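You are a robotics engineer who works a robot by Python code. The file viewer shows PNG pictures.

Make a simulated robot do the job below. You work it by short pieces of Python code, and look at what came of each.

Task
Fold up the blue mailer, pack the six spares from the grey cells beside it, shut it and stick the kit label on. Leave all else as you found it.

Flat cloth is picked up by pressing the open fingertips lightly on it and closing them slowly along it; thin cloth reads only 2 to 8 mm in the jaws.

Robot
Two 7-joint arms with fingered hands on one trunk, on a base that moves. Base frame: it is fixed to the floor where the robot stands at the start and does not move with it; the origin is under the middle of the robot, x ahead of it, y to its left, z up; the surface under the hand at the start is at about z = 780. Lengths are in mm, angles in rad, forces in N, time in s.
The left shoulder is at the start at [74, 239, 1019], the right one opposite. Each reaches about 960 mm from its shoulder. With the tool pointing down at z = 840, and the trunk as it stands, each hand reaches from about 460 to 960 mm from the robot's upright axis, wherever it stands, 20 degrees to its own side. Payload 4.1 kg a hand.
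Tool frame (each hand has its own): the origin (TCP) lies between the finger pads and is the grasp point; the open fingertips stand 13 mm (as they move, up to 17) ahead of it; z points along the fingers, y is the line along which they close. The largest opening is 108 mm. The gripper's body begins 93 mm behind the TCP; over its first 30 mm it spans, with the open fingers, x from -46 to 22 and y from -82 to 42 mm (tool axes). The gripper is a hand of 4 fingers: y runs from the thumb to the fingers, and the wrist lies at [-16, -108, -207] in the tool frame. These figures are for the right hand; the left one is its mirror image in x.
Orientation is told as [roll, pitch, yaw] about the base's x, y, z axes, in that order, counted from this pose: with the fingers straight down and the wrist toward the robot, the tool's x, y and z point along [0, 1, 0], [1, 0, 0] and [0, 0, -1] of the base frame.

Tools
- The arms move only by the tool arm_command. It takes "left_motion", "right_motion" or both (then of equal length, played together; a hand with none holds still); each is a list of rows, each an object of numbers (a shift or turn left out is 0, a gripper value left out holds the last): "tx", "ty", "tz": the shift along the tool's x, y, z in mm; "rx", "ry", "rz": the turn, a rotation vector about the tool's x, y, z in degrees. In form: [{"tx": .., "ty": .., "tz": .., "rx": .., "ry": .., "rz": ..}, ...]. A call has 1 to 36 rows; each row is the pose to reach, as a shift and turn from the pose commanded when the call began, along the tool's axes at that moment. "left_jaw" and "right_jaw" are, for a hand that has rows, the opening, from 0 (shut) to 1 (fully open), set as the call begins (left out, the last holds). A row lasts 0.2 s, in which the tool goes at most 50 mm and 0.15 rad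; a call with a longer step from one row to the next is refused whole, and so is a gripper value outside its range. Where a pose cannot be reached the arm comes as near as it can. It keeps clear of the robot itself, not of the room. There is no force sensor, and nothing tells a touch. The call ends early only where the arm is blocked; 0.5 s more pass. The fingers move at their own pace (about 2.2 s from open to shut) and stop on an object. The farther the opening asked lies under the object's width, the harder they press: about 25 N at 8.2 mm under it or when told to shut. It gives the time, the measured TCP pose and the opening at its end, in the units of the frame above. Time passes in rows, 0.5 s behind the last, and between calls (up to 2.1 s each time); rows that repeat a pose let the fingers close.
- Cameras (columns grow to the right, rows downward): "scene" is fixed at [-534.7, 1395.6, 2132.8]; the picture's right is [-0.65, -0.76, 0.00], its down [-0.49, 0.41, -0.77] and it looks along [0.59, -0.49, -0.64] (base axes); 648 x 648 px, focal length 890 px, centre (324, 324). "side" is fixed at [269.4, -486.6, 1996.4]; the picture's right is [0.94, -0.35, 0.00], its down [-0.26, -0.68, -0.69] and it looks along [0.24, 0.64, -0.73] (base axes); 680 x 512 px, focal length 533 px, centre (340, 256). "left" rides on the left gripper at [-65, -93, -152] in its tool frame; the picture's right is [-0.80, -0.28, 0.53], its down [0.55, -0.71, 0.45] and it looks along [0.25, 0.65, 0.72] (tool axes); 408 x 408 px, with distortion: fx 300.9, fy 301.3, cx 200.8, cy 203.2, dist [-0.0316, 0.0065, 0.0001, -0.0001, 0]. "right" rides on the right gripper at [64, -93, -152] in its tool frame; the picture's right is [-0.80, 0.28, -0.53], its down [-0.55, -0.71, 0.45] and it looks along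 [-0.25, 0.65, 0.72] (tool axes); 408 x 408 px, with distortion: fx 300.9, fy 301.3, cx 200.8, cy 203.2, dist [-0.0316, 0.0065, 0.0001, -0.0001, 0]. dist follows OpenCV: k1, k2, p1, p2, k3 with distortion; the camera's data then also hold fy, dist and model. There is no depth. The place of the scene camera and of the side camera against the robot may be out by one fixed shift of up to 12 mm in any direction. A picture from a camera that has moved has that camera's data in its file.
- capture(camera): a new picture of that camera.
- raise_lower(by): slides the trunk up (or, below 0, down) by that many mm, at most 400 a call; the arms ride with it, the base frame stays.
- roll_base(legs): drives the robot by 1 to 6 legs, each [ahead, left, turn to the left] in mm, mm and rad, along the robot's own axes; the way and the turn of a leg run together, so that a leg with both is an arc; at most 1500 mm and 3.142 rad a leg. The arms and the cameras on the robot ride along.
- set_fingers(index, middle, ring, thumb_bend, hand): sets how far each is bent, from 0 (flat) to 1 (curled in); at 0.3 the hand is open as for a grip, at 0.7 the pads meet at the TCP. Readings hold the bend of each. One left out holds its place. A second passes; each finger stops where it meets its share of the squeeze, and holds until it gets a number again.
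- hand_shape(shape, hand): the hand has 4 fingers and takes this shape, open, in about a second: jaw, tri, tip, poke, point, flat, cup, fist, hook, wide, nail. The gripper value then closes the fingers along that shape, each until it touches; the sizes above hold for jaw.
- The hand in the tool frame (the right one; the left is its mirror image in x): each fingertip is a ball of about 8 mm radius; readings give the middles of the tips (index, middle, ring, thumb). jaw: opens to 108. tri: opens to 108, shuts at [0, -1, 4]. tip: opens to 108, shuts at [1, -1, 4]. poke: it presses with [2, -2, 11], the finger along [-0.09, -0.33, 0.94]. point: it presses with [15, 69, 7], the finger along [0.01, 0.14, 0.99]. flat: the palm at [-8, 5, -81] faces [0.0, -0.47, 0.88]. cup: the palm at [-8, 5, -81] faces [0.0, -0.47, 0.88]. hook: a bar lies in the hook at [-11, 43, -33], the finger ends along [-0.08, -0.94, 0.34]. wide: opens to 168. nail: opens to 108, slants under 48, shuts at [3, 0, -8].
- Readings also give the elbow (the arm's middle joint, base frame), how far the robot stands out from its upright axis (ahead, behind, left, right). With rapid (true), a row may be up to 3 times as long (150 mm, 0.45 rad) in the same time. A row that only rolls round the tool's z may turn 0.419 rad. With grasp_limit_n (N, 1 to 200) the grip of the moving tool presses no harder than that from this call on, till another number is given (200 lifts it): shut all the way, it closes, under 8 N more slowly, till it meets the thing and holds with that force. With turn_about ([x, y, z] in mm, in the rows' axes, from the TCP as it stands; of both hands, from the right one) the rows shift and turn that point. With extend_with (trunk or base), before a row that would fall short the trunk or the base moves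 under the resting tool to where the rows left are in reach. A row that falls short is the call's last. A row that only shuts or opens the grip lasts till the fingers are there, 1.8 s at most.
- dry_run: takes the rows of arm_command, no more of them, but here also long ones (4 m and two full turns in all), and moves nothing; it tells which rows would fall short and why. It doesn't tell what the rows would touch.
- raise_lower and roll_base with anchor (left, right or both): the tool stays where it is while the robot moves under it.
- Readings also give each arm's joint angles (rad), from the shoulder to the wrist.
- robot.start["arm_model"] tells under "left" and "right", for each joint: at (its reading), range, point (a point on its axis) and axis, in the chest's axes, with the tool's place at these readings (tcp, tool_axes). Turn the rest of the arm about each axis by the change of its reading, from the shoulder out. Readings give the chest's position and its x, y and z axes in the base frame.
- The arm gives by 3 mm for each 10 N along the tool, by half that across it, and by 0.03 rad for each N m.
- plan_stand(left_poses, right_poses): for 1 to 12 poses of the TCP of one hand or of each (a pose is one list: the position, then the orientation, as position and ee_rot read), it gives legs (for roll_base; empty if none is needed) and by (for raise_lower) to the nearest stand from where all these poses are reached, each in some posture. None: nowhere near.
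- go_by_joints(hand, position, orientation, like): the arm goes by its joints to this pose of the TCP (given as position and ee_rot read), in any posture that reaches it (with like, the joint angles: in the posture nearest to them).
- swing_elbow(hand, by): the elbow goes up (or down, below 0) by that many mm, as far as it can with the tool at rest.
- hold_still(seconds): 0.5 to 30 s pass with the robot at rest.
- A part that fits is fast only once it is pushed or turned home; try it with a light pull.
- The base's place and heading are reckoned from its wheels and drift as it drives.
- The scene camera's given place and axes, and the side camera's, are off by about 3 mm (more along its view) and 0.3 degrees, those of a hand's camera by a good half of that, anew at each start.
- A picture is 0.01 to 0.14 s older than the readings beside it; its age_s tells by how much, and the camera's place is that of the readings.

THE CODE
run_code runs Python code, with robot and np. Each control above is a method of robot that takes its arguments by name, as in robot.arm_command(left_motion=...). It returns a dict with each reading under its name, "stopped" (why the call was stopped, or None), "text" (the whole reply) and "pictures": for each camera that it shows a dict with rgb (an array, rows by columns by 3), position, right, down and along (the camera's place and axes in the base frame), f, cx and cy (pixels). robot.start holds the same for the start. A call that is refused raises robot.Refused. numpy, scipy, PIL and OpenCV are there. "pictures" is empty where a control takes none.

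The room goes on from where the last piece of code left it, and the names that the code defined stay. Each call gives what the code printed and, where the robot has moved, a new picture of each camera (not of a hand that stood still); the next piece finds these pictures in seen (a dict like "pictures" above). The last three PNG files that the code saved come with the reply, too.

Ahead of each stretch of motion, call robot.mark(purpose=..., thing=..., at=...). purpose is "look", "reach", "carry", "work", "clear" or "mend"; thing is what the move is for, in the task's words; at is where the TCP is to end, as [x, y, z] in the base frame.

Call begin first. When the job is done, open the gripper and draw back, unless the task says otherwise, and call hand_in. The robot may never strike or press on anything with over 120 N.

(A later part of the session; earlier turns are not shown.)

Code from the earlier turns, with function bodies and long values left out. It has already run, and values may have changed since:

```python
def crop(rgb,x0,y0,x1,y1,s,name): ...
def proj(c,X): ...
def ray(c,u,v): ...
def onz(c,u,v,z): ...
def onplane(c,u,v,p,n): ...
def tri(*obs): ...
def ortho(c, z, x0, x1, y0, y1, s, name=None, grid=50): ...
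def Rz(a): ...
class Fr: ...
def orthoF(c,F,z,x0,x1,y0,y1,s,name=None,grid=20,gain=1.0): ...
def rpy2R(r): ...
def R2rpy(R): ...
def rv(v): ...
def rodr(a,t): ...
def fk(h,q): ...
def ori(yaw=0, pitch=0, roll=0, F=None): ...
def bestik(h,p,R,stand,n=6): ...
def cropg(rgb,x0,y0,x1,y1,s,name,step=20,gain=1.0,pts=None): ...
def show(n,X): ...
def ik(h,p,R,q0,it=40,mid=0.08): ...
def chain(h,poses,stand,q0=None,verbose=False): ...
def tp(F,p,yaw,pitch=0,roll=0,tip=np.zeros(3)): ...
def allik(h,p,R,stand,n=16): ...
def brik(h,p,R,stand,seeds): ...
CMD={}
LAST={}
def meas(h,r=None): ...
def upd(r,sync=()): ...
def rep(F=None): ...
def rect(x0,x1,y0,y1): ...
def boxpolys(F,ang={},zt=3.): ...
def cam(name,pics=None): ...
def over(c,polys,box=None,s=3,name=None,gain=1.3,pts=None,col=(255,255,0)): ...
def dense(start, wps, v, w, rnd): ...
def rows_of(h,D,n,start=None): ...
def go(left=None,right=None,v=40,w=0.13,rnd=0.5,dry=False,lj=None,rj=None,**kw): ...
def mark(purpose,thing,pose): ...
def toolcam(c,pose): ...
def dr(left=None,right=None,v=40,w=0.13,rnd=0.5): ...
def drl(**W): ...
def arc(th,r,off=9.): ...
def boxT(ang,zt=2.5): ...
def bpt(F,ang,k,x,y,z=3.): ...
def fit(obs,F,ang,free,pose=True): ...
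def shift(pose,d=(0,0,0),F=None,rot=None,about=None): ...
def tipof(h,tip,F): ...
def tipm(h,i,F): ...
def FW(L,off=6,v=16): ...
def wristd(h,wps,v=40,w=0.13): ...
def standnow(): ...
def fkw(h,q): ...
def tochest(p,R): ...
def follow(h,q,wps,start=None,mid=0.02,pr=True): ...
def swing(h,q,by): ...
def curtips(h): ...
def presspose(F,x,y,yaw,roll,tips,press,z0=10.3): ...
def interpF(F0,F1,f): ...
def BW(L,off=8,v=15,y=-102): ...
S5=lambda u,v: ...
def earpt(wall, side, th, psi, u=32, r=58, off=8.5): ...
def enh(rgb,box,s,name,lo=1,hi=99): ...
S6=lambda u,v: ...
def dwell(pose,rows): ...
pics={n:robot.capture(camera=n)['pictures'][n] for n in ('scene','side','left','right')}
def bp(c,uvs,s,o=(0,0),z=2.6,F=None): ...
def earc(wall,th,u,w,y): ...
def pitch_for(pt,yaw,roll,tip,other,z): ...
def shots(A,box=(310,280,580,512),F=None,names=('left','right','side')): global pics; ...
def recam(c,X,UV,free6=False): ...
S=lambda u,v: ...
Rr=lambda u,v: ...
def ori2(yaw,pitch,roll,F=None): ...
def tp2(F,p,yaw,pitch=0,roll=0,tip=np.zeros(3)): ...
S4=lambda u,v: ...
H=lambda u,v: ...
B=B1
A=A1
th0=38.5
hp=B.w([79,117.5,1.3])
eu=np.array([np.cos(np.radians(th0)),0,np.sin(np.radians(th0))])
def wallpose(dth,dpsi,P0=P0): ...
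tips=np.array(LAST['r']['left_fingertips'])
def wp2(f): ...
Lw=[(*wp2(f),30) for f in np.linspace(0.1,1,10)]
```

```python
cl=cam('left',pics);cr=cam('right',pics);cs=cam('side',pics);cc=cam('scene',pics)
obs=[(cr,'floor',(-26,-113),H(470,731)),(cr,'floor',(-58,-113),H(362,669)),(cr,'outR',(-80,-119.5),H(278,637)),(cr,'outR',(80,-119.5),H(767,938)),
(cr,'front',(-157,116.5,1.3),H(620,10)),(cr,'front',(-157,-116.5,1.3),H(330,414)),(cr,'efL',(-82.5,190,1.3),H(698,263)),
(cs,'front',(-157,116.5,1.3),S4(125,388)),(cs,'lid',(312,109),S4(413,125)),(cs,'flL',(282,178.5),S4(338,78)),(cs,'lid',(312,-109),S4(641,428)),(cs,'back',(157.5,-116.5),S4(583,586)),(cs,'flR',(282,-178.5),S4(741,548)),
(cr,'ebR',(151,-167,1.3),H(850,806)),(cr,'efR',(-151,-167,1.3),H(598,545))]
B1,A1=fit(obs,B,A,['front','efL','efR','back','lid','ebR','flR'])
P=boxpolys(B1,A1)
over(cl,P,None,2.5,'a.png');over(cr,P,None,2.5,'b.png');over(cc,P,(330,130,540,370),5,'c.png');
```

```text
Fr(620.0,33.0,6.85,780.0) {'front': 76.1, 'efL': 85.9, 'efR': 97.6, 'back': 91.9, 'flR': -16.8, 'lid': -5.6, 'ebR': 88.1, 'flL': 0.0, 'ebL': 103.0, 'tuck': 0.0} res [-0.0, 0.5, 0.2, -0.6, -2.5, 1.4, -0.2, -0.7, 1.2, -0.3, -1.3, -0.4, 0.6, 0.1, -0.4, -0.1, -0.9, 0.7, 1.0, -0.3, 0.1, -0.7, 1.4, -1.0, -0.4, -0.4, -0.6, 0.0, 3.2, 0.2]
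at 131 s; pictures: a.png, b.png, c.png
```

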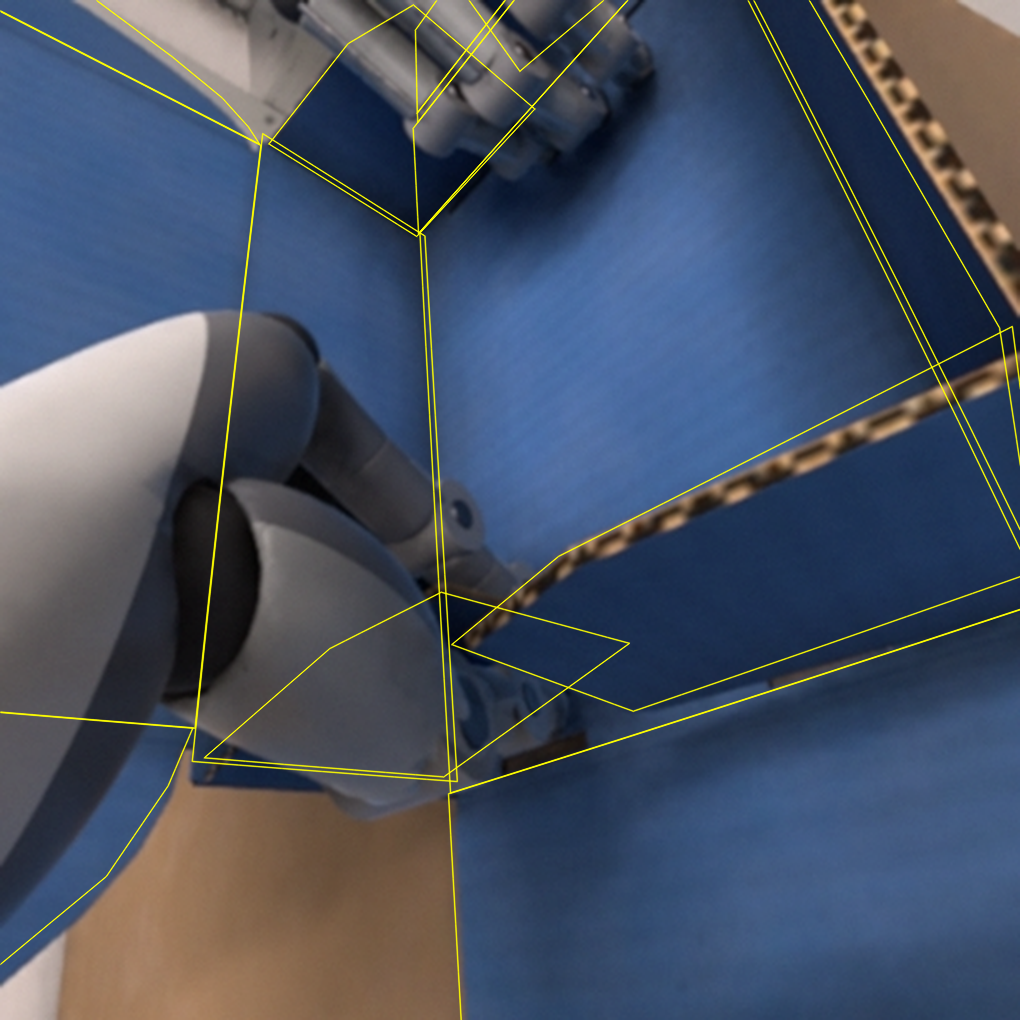

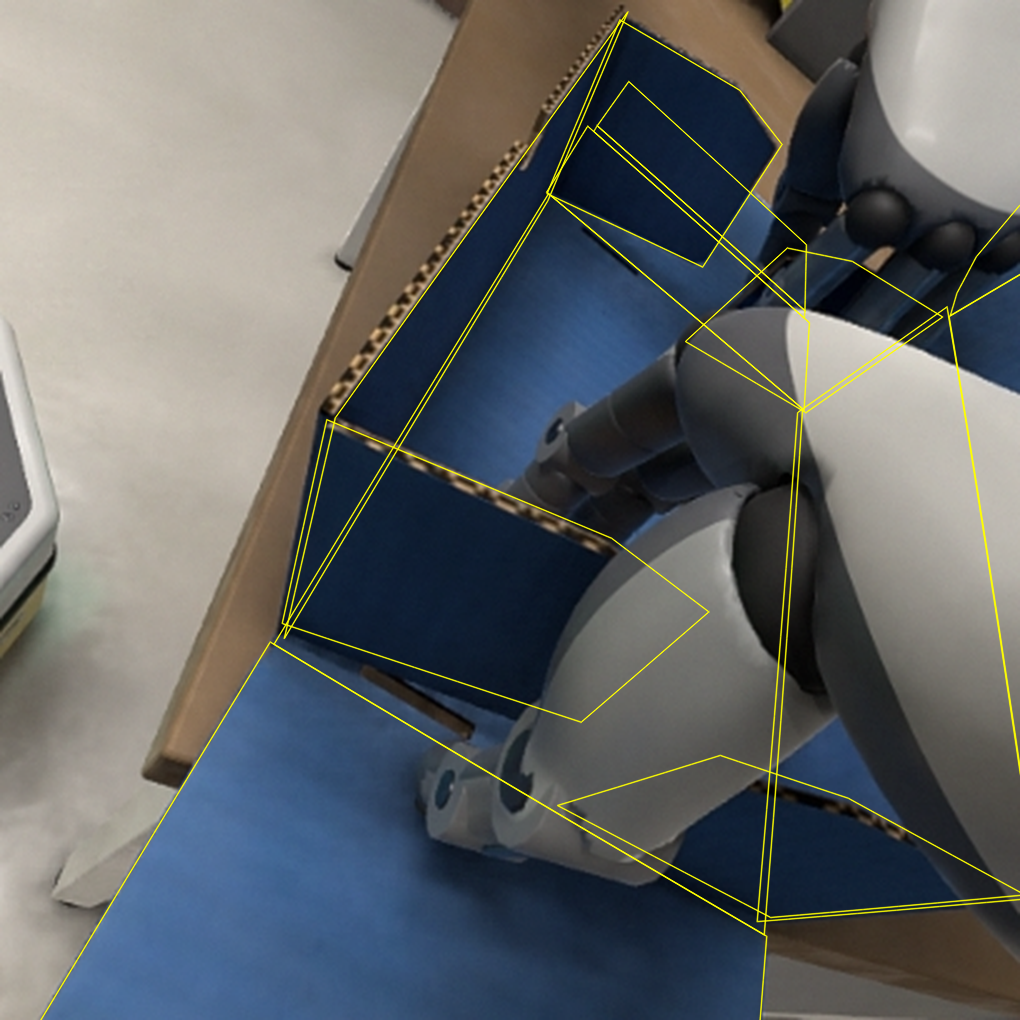

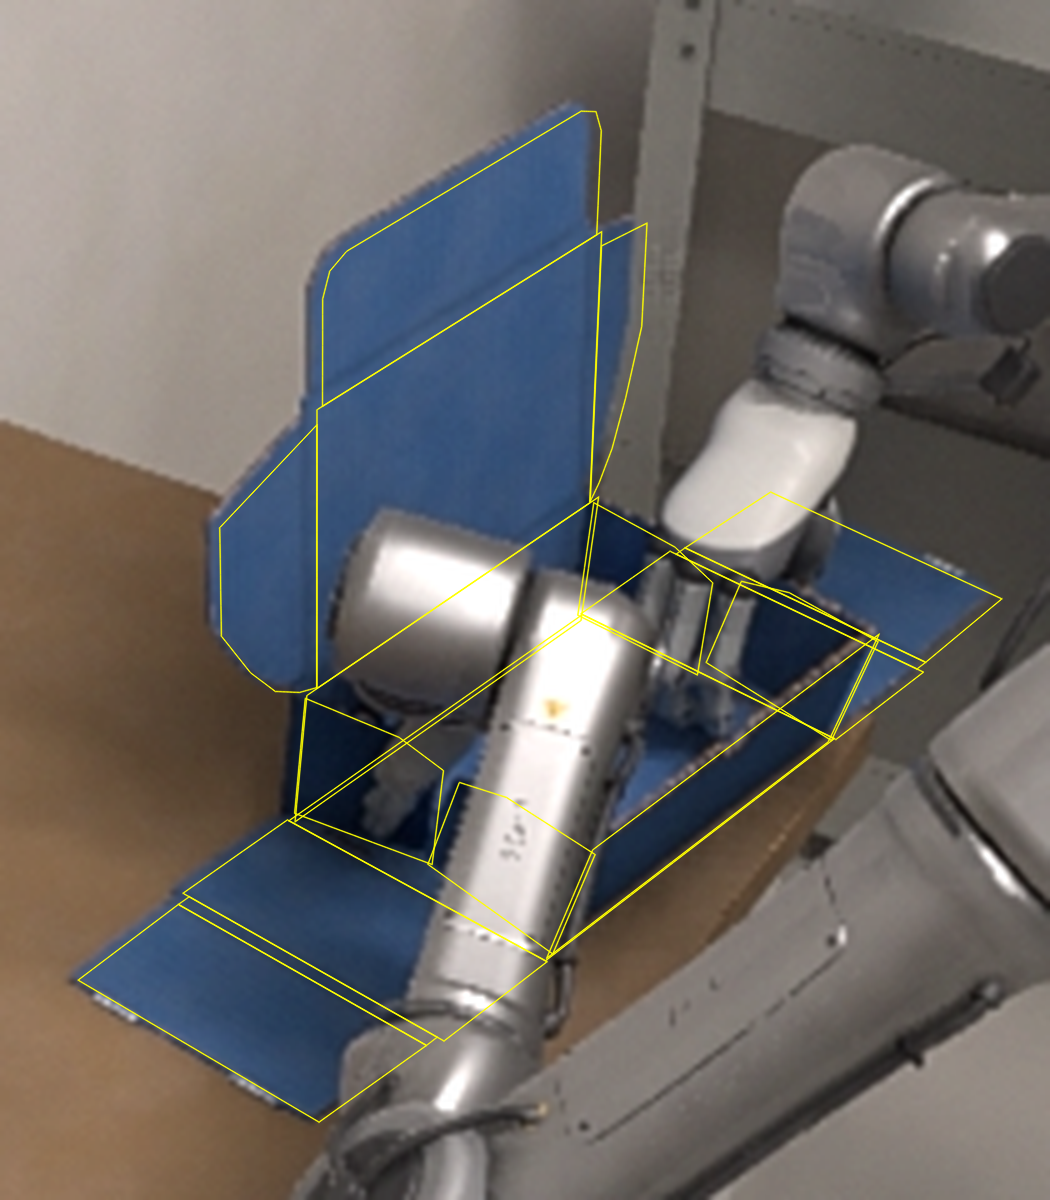

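```python
B=B1;A=A1
print(B.l(CMD['right'][0]))
Rw=[(*tp2(B,(-33,-101,30),91,-1,0),14),(*tp2(B,(-33,-104,104),90.5,0,0),40),(*tp2(B,(-26,-200,108),90,14,0),46),(*tp2(B,(-14,-325,45),90,36,0),46),(*tp2(B,(-10,-340,-65),90,52,0),46),(*tp2(B,(-10,-310,-100),90,55,0),40),(*tp2(B,(-10,-268,-100),90,55,0),30)]
FT=np.array([-5,56,4.]); THB=np.array([0,-17,3.]); PIP=np.array([-8,66,-42.]); DIP=np.array([-8,63,-16.])
def wallstate(th,ph):
    t=np.radians(th);a=np.radians(th+ph/2);b=np.radians(th+ph)
    dirv=lambda x: np.array([-np.cos(x),np.sin(x)])
    top=np.array([0,1.3])+78.5*dirv(t); root=top+8*dirv(a); return top,root,dirv(b),np.array([np.sin(b),np.cos(b)])
def handfor(th,ph,d,pitch):
    top,root,dv,n=wallstate(th,ph); R=ori2(90,pitch,0); c=[(R@q)[1:] for q in (FT,DIP,PIP)]; rad=[8,9.5,10]
    i=int(np.argmax([q@n+r_ for q,r_ in zip(c,rad)])); t=root+d*dv-(rad[i]+1.3)*n-c[i]
    return t,i,t+(R@THB)[1:]
for st in [(0,0,56,55),(24,8,54,55),(50,19,50,55),(70,27,48,55),(86,33,48,55),(89,60,48,45),(89,90,48,34),(89,115,56,24),(89,133,64,16)]:
    t,i,th=handfor(*st); print(st,'tcp s,z',t.round(1),'contact',i,'thumb',th.round(1))
print(wristd('right',Rw)); print(dr(None,Rw,rnd=0.5))
```

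```text
[ -34.15134389 -104.11230601    9.001     ]
(0, 0, 56, 55) tcp s,z [-146.   -88.2] contact 2 thumb [-153.2 -103.8]
(24, 8, 54, 55) tcp s,z [-134.   -22.1] contact 2 thumb [-141.3  -37.8]
(50, 19, 50, 55) tcp s,z [-116.5   68.1] contact 0 thumb [-123.8   52.4]
(70, 27, 48, 55) tcp s,z [-66.5  88.2] contact 0 thumb [-73.8  72.6]
(86, 33, 48, 55) tcp s,z [-24.   90.3] contact 0 thumb [-31.3  74.7]
(89, 60, 48, 45) tcp s,z [-3.6 82.7] contact 0 thumb [-13.5  68.6]
(89, 90, 48, 34) tcp s,z [ 3.4 67.7] contact 0 thumb [-9.1 55.7]
(89, 115, 56, 24) tcp s,z [ 7.5 50.8] contact 0 thumb [-6.9 41.1]
(89, 133, 64, 16) tcp s,z [ 4.8 35.6] contact 0 thumb [-10.8  28. ]
[447, 443, 434, 419, 413, 425, 452, 492, 540, 591, 640, 687, 713, 713, 705, 704]
n=16 every row is in reach
at 131 s; pictures: scene, side
```

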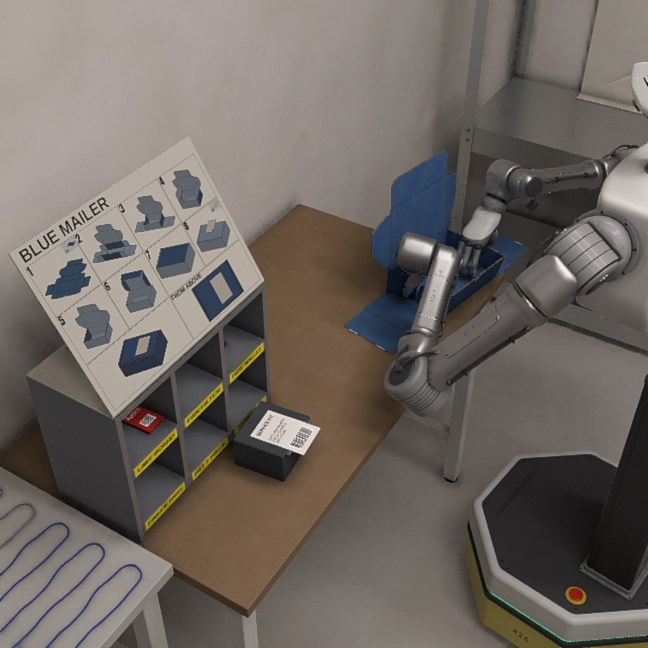

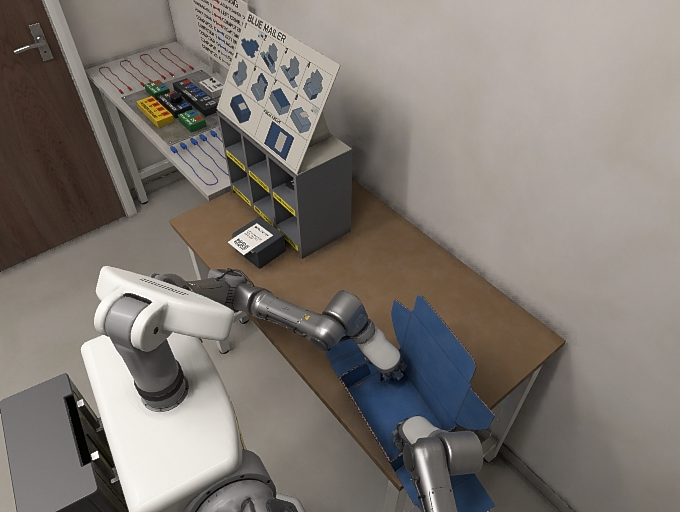

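```python
Rw=[(*tp2(B,(-34,-103,30),91,-1,0),14),(*tp2(B,(-34,-106,104),90.5,0,0),40),(*tp2(B,(-26,-200,106),90,12,0),46),(*tp2(B,(-14,-325,45),90,30,0),46),(*tp2(B,(-10,-342,-62),90,43,0),46),(*tp2(B,(-10,-318,-98),90,45,0),40),(*tp2(B,(-10,-282,-99),90,45,0),30)]
print(wristd('right',Rw)); t=dr(None,Rw,rnd=0.5); print(t)
if 'every row is in reach' in t:
    mark('reach','right side wall of the blue mailer',Rw[-1])
    r=go(None,Rw,rnd=0.5)
    r=upd(robot.set_fingers(index=0.33,middle=0.33,ring=0.33,thumb_bend=0.62,hand='right'))
    print(LAST['r']['right_fingertips']); rep(B); shots(A,box=(330,260,600,512),names=('right','scene','side'))
```

```text
[447, 443, 434, 419, 412, 421, 444, 479, 521, 565, 609, 653, 682, 685, 679, 678]
n=16 every row is in reach
[[8.6, 56.3, 4.3], [-9.3, 58.0, 3.2], [-28.5, 57.6, 1.3], [-1.3, -19.3, 3.6]]
t 136.0 stopped None base [115.6, -34.8, 0.173] chest z 1193.4
left tcp [30.  97.1 22.3] err [-0.2 -1.3  4.4] [ 0.  -0.7 -0.1] gap 0.1 bend [0.7, 0.71, 0.72, 0.68] 
   tips [[23.1, 92.6, 15.5], [41.7, 96.8, 22.0], [55.2, 102.5, 30.7], [27.5, 107.7, 19.2]] 
   q [0.469, 0.661, -0.836, 2.157, 0.658, -1.141, -0.236]
right tcp [  -9.2 -282.2  -98.6] err [ 0.8 -0.2  0.4] [ 0.  -0.1 -0.3] gap 61.3 bend [0.34, 0.33, 0.33, 0.43] 
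   tips [[-17.6, -239.3, -61.8], [0.3, -239.0, -59.8], [19.4, -240.7, -58.7], [-7.9, -293.3, -114.8]] 
   q [0.243, 0.73, -0.272, 1.148, 2.243, -1.508, -1.826]
at 136 s; pictures: scene, right, side, a.png, b.png, c.png
```

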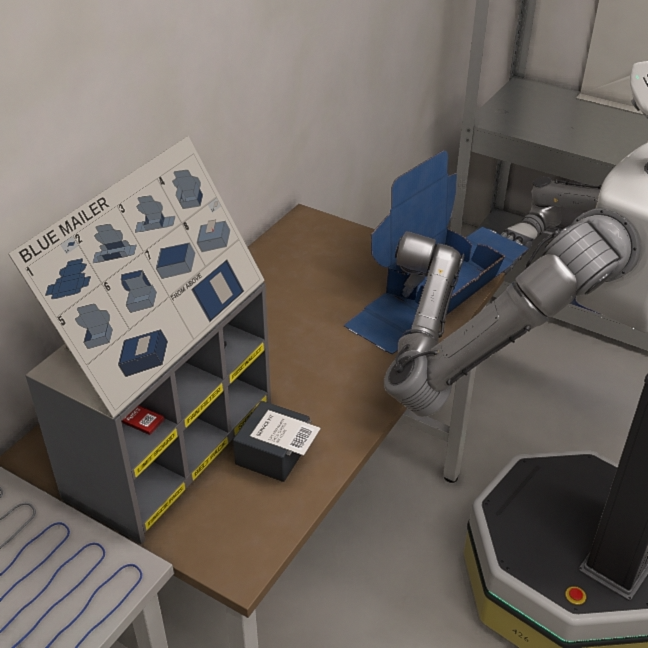

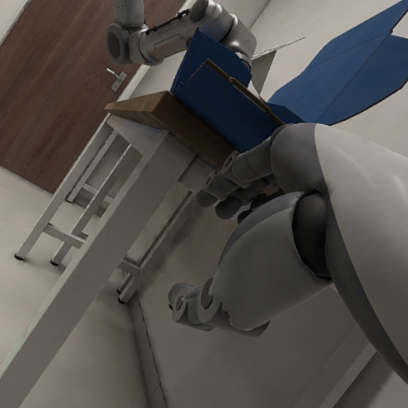

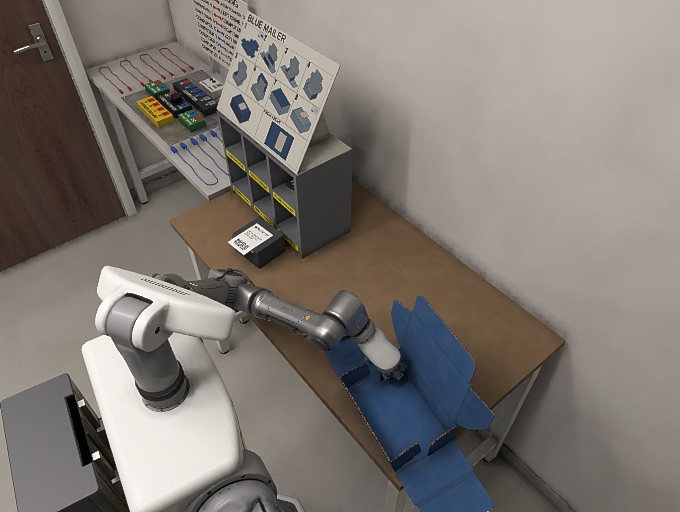

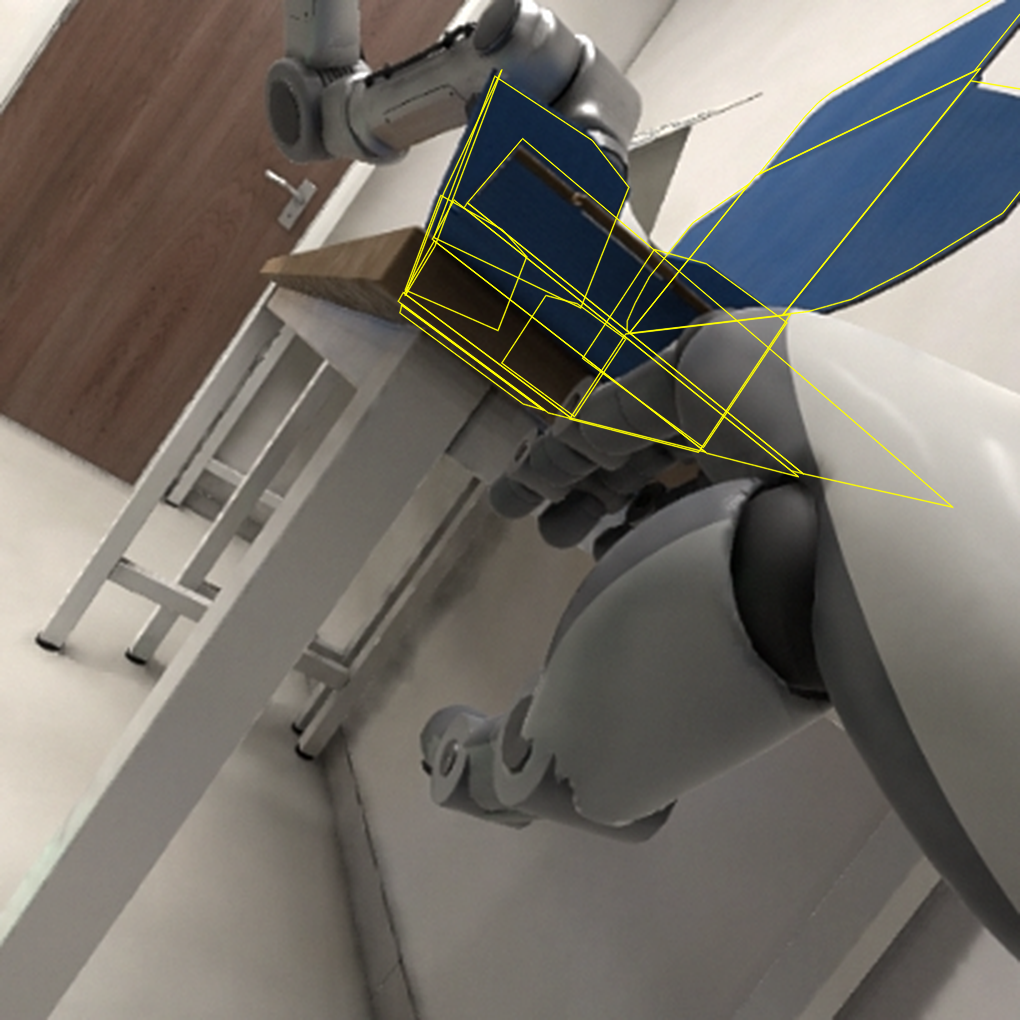

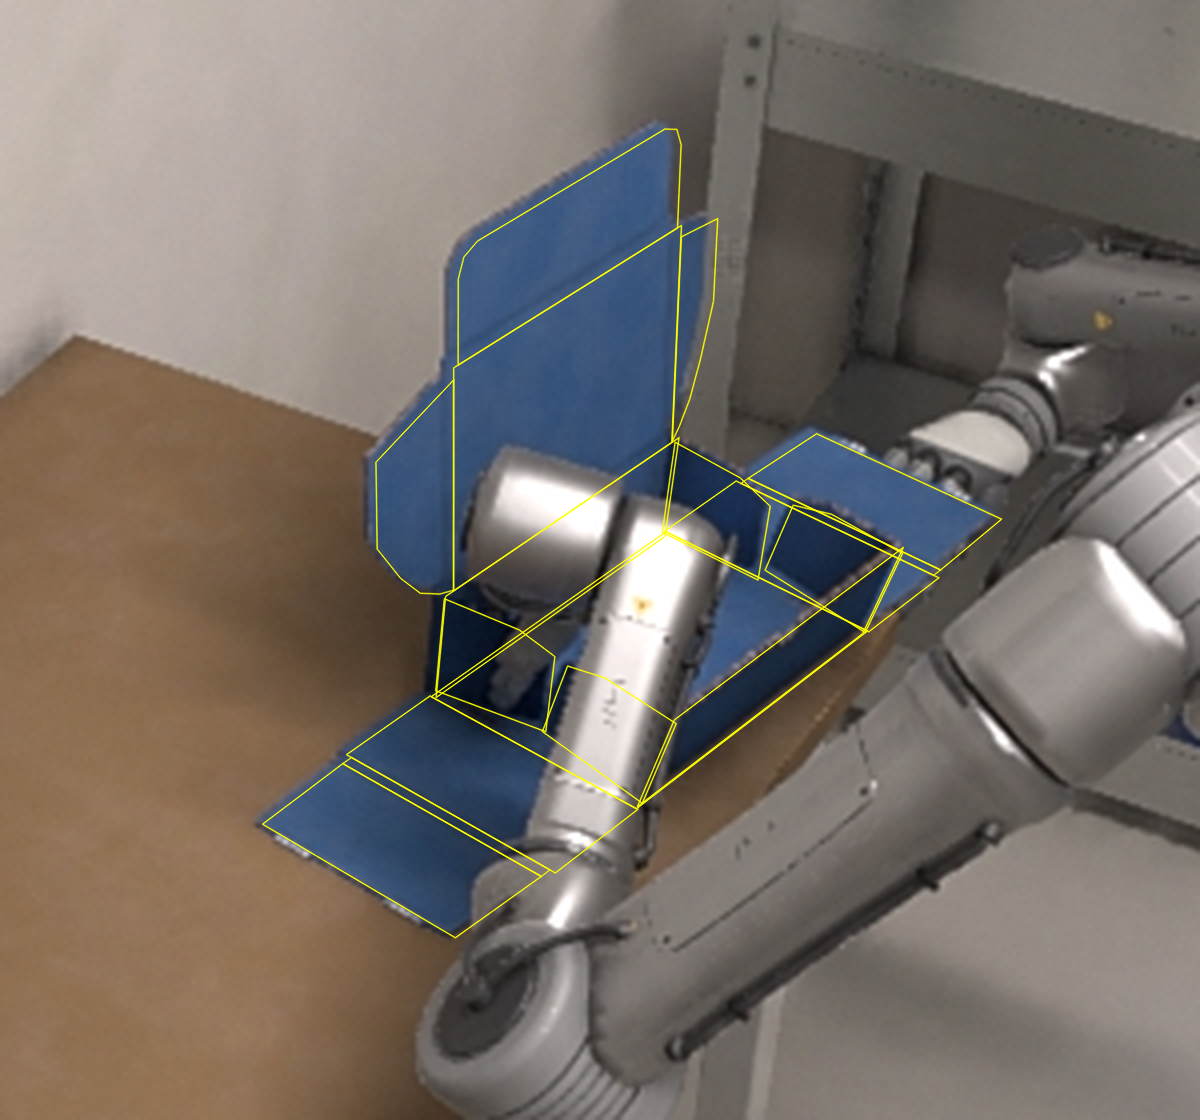

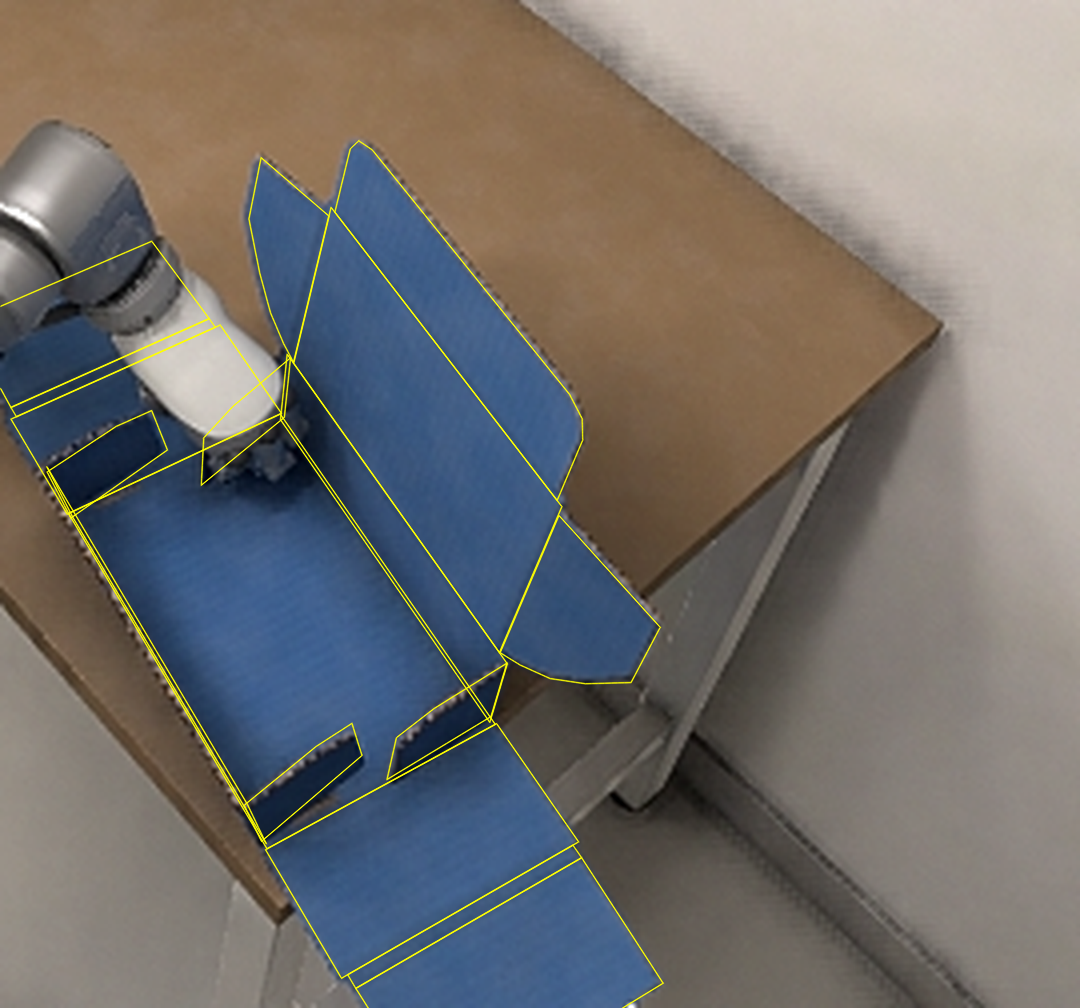

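```python
FT=np.array([-5,57.3,3.5]); THB=np.array([-1.3,-19.3,3.6])
def rpose(st,x=-10):
    t,i,th=handfor(*st); return tp2(B,(x,t[0]-119.5,t[1]),90,st[3],0),th
sts=[(12,3,55,45),(24,8,54,45),(37,13,50,45),(50,19,48,45),(60,23,48,45),(70,27,48,45),(79,30,48,45),(87,35,48,45),(89,48,48,45)]
Rw=[]
for st in sts:
    p,th=rpose(st); Rw.append((*p,28)); print(st,B.l(p[0]).round(1),th.round(1))
print(wristd('right',Rw)); t=dr(None,Rw,rnd=0.5); print(t)
if 'every row is in reach' in t:
    mark('work','right side wall of the blue mailer',Rw[-1])
    r=go(None,Rw,rnd=0.5)
    A.update(outR=89,spR=24,inR=24)
    print(LAST['r']['right_fingertips']); rep(B); shots(A,box=(330,260,600,512),names=('right','left','side'))
```

```text
(12, 3, 55, 45) [ -10.  -277.1  -53.6] [-168.7  -69.8]
(24, 8, 54, 45) [ -10.  -267.   -20.4] [-158.6  -36.5]
(37, 13, 50, 45) [ -10.  -245.8    8.7] [-137.4   -7.5]
(50, 19, 48, 45) [ -10.  -242.9   71.8] [-134.5   55.6]
(60, 23, 48, 45) [ -10.  -219.4   85.3] [-111.    69.1]
(70, 27, 48, 45) [ -10.  -193.6   93.7] [-85.2  77.6]
(79, 30, 48, 45) [ -10.  -170.1   96.7] [-61.7  80.5]
(87, 35, 48, 45) [ -10. -147.   95.] [-38.6  78.8]
(89, 48, 48, 45) [ -10.  -132.    88.6] [-23.6  72.5]
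[675, 663, 645, 626, 607, 589, 572, 557, 542, 528, 517, 511, 510, 510]
n=14 every row is in reach
[[8.6, 56.3, 4.3], [-10.4, 63.2, 3.3], [-28.5, 57.6, 1.3], [-1.3, -19.3, 3.6]]
t 139.3 stopped None base [115.6, -34.8, 0.173] chest z 1193.5
left tcp [30.  97.  22.2] err [-0.2 -1.4  4.3] [ 0.  -0.7 -0. ] gap 0.1 bend [0.7, 0.71, 0.72, 0.68] 
   tips [[23.1, 92.5, 15.4], [41.7, 96.7, 21.9], [55.1, 102.4, 30.6], [27.4, 107.5, 19.1]] 
   q [0.469, 0.661, -0.836, 2.155, 0.658, -1.141, -0.234]
right tcp [  -9.6 -133.    87.8] err [ 0.4 -1.  -0.8] [ 0.2 -0.1 -0.2] gap 62.0 bend [0.33, 0.29, 0.33, 0.43] 
   tips [[-18.1, -90.2, 124.7], [0.9, -86.1, 130.3], [18.9, -91.5, 127.8], [-8.3, -144.0, 71.6]] 
   q [0.255, 0.887, -0.36, 1.929, 2.222, -0.977, -1.265]
at 139 s; pictures: scene, right, side, a.png, b.png, c.png
```

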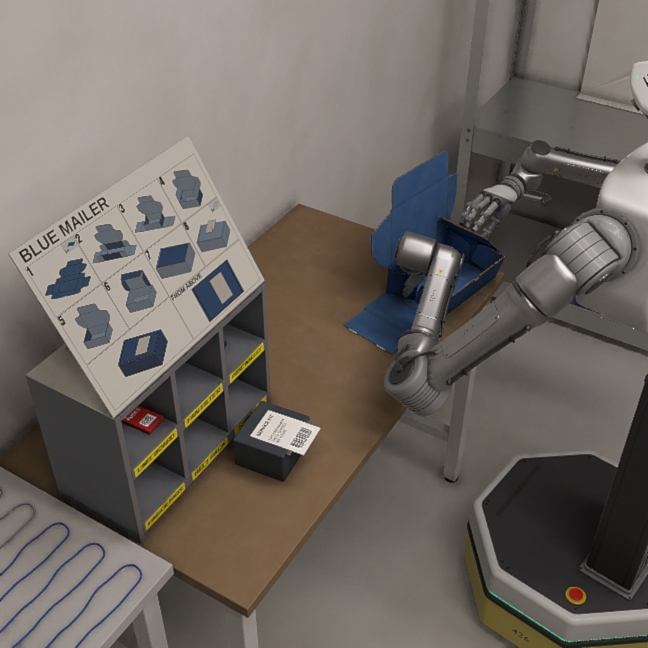

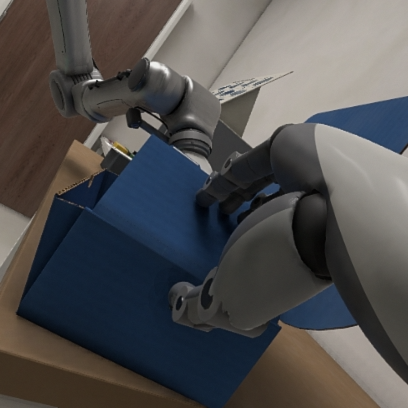

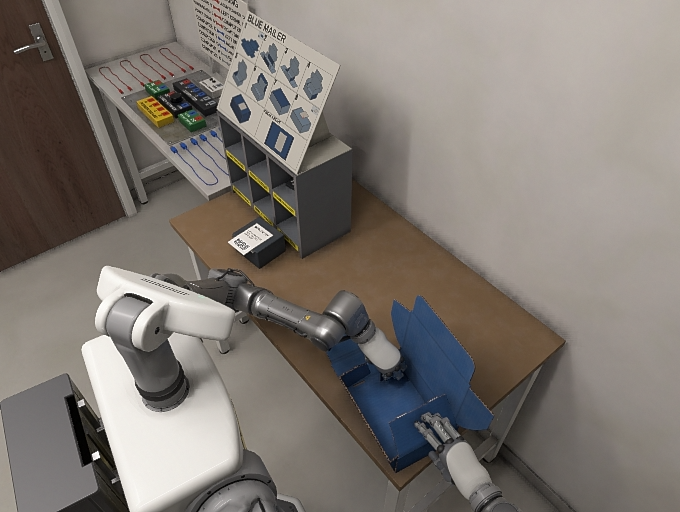

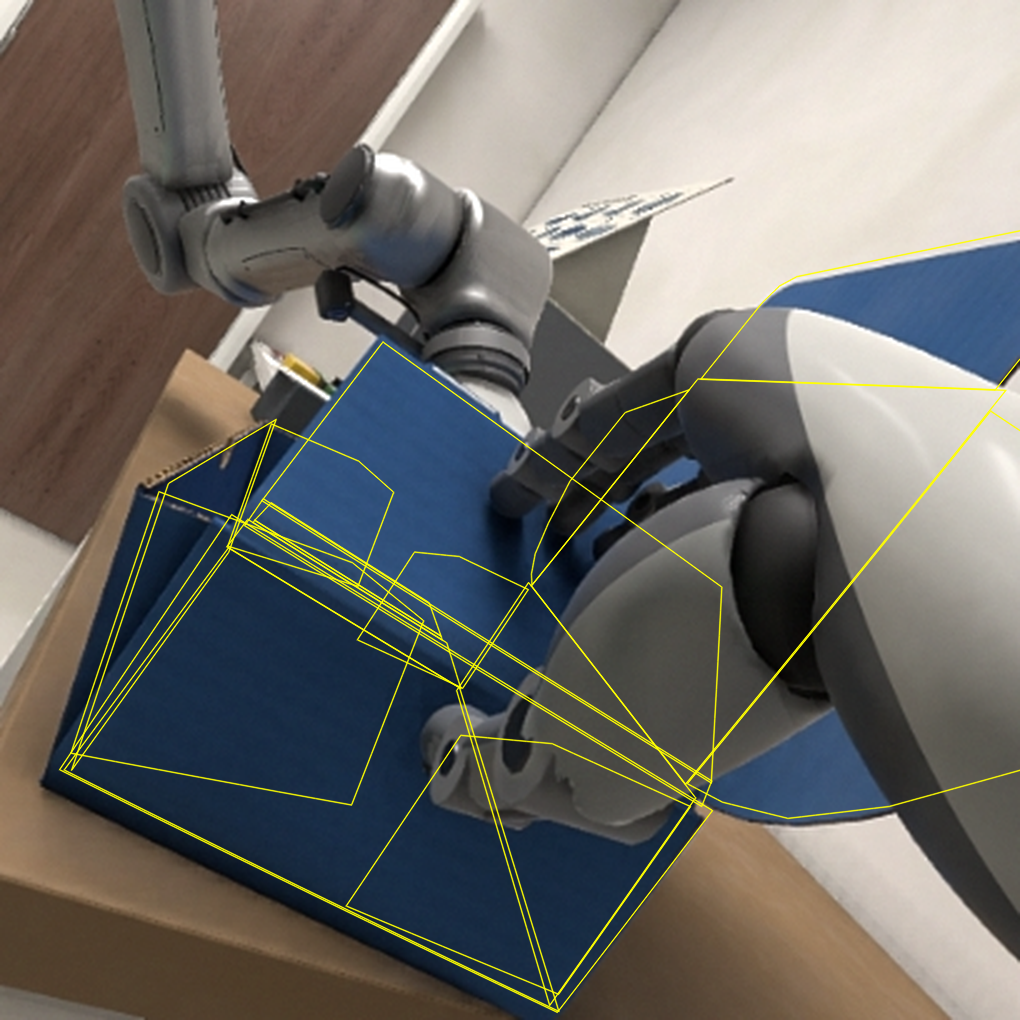

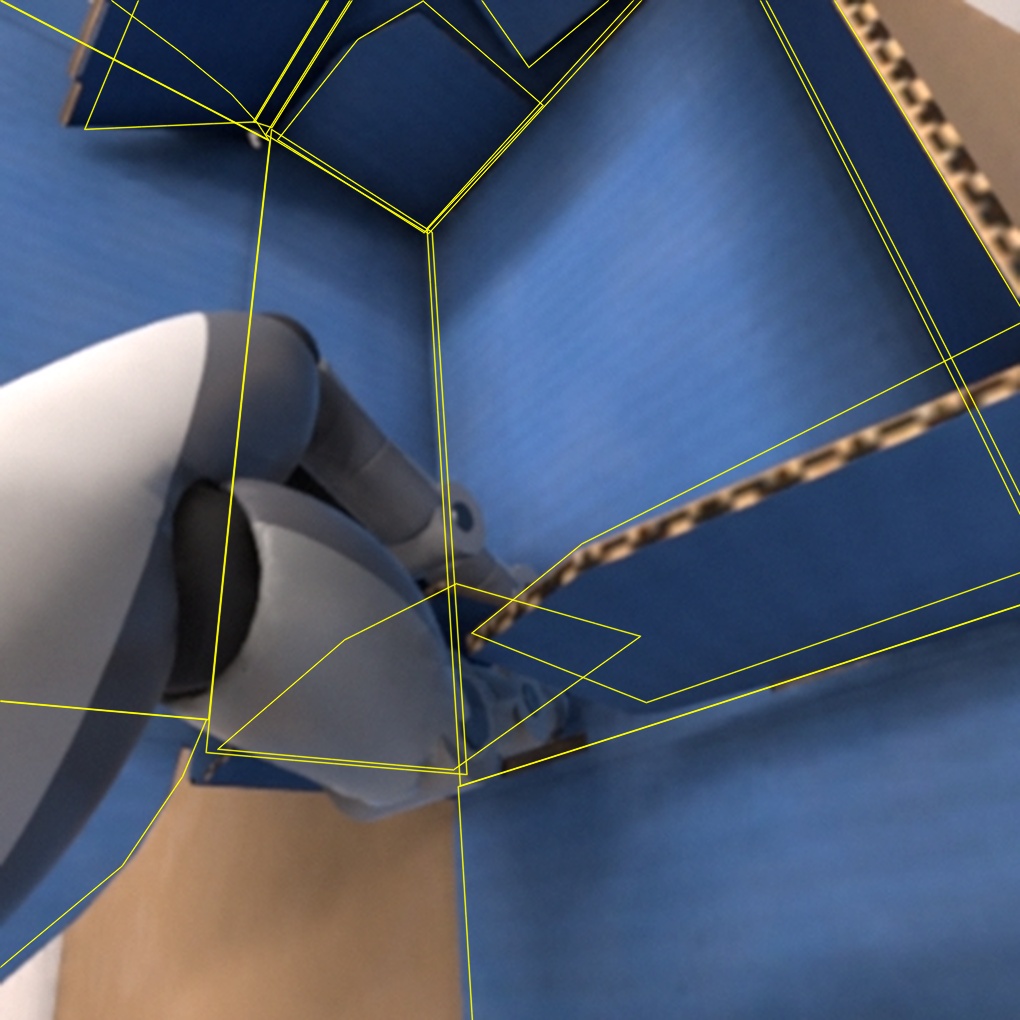

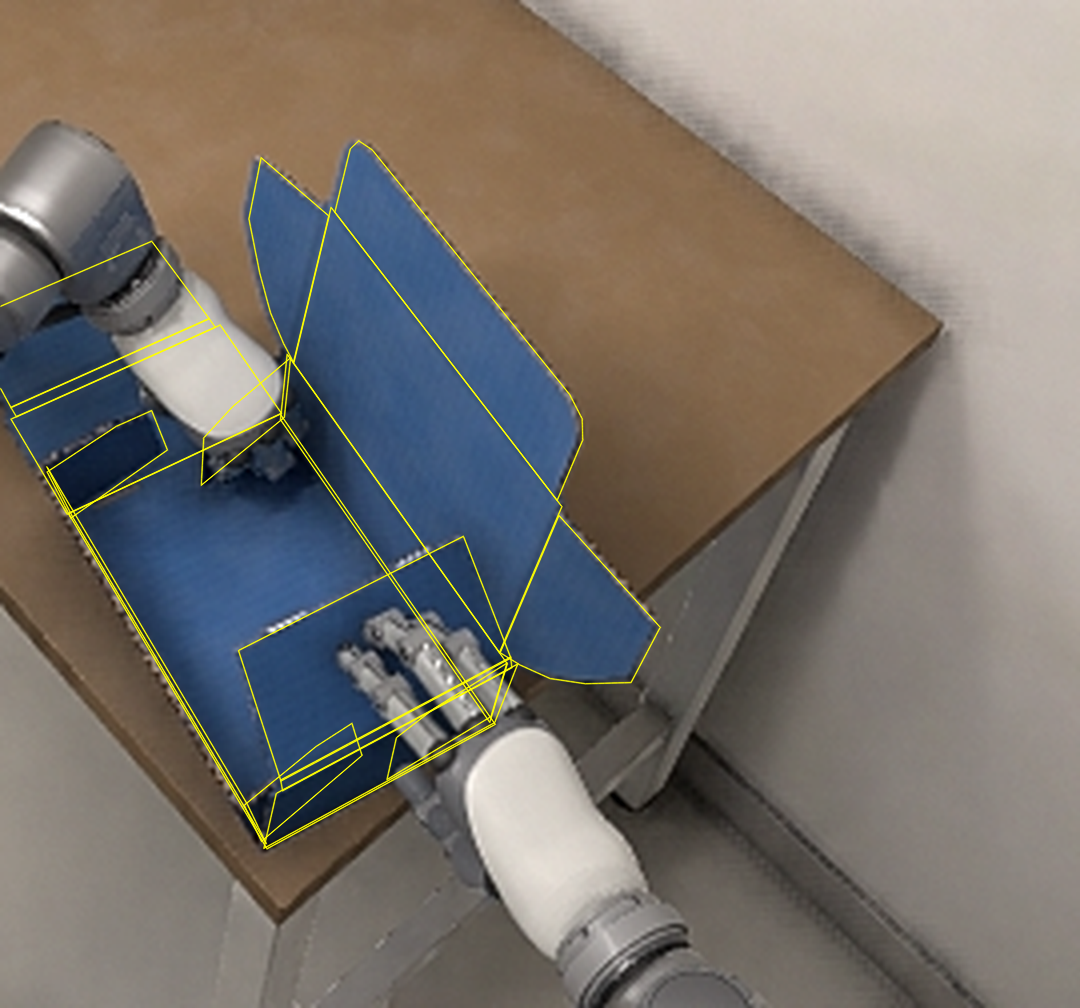

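```python
sts=[(89,62,48,44),(89,76,49,39),(89,90,50,34),(89,103,53,29),(89,115,56,24),(89,125,60,20),(89,133,65,16)]
Rw=[]
for st in sts:
    p,th=rpose(st); Rw.append((*p,14)); print(st,B.l(p[0]).round(1),th.round(1),B.l(p[0]+p[1]@FT).round(1))
print(wristd('right',Rw,w=0.08)); t=dr(None,Rw,rnd=0.4,w=0.08); print(t)
```

```text
(89, 62, 48, 44) [ -10.  -123.    80.8] [-14.9  64.8] [ -5.  -79.4 118.1]
(89, 76, 49, 39) [ -10.  -117.9   74.5] [-11.1  59.6] [ -5.  -71.1 107.8]
(89, 90, 50, 34) [ -10.  -114.9   66.6] [-9.4 52.8] [ -5.  -65.5  95.7]
(89, 103, 53, 29) [ -10.  -112.7   58.2] [-8.4 45.7] [ -5.  -60.9  83. ]
(89, 115, 56, 24) [ -10.  -113.    49.8] [-9.7 38.7] [ -5.  -59.3  69.9]
(89, 125, 60, 20) [ -10.  -113.9   41.5] [-11.3  31.5] [ -5.  -58.9  57.8]
(89, 133, 65, 16) [ -10.  -115.1   34.1] [-13.2  25.3] [ -5.  -59.1  46.5]
[510, 509, 503, 496, 490, 484, 480, 476, 474, 474]
n=9 every row is in reach
at 139 s; pictures: scene, side
```

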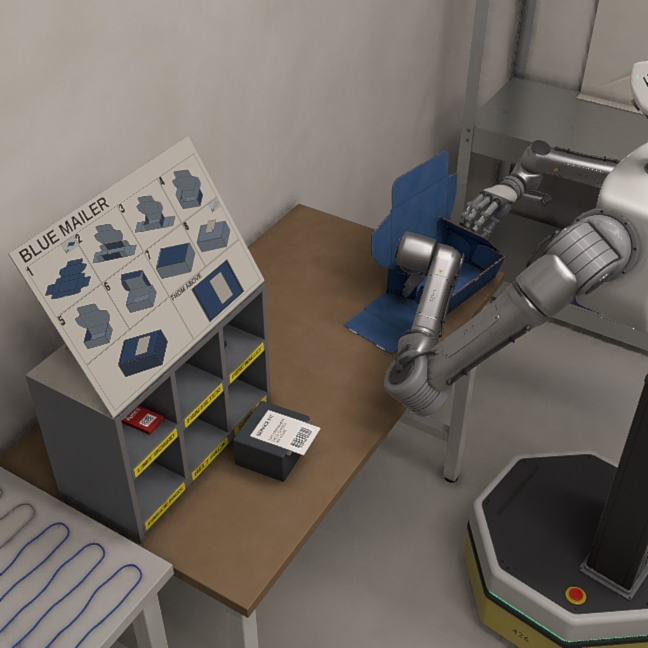

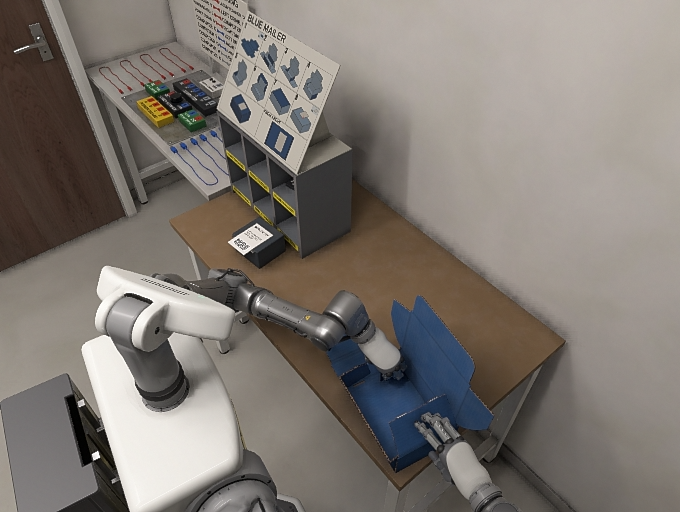

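```python
Rw=Rw[:5]+[(*tp2(B,(-8.7,-119.5-10.0,30),90,18,0,THB),10)]
print(B.l(Rw[-1][0]+Rw[-1][1]@FT))
mark('work','right side wall of the blue mailer',Rw[-1])
r=go(None,Rw,rnd=0.4,w=0.07)
A.update(outR=89,spR=62,inR=63)
print(LAST['r']['right_fingertips']); rep(B); shots(A,box=(330,260,600,512),names=('right','left','side'))
```

```text
[ -5.         -56.67997255  53.76580742]
[[9.3, 60.6, 2.8], [-8.8, 61.5, 3.3], [-26.8, 58.7, 0.1], [-0.9, -20.3, 2.6]]
t 141.8 stopped None base [115.5, -34.8, 0.173] chest z 1194.1
left tcp [29.8 99.2 21.4] err [-0.3  0.8  3.5] [ 0.  -0.7 -0. ] gap 0.1 bend [0.7, 0.71, 0.71, 0.68] 
   tips [[22.9, 94.7, 14.6], [40.2, 99.4, 20.7], [54.5, 104.4, 30.6], [27.3, 109.8, 18.3]] 
   q [0.469, 0.66, -0.838, 2.147, 0.66, -1.136, -0.239]
right tcp [  -8.3 -111.1   55. ] err [ 1.7  1.2 15.6] [ 3.4 -0.5 -0. ] gap 66.1 bend [0.31, 0.31, 0.33, 0.45] 
   tips [[-17.7, -53.6, 74.4], [0.4, -52.6, 74.4], [18.4, -56.4, 76.5], [-7.3, -129.0, 45.2]] 
   q [0.473, 0.983, -0.709, 2.103, 1.693, -0.831, -0.785]
at 142 s; pictures: scene, right, side, a.png, b.png, c.png
```

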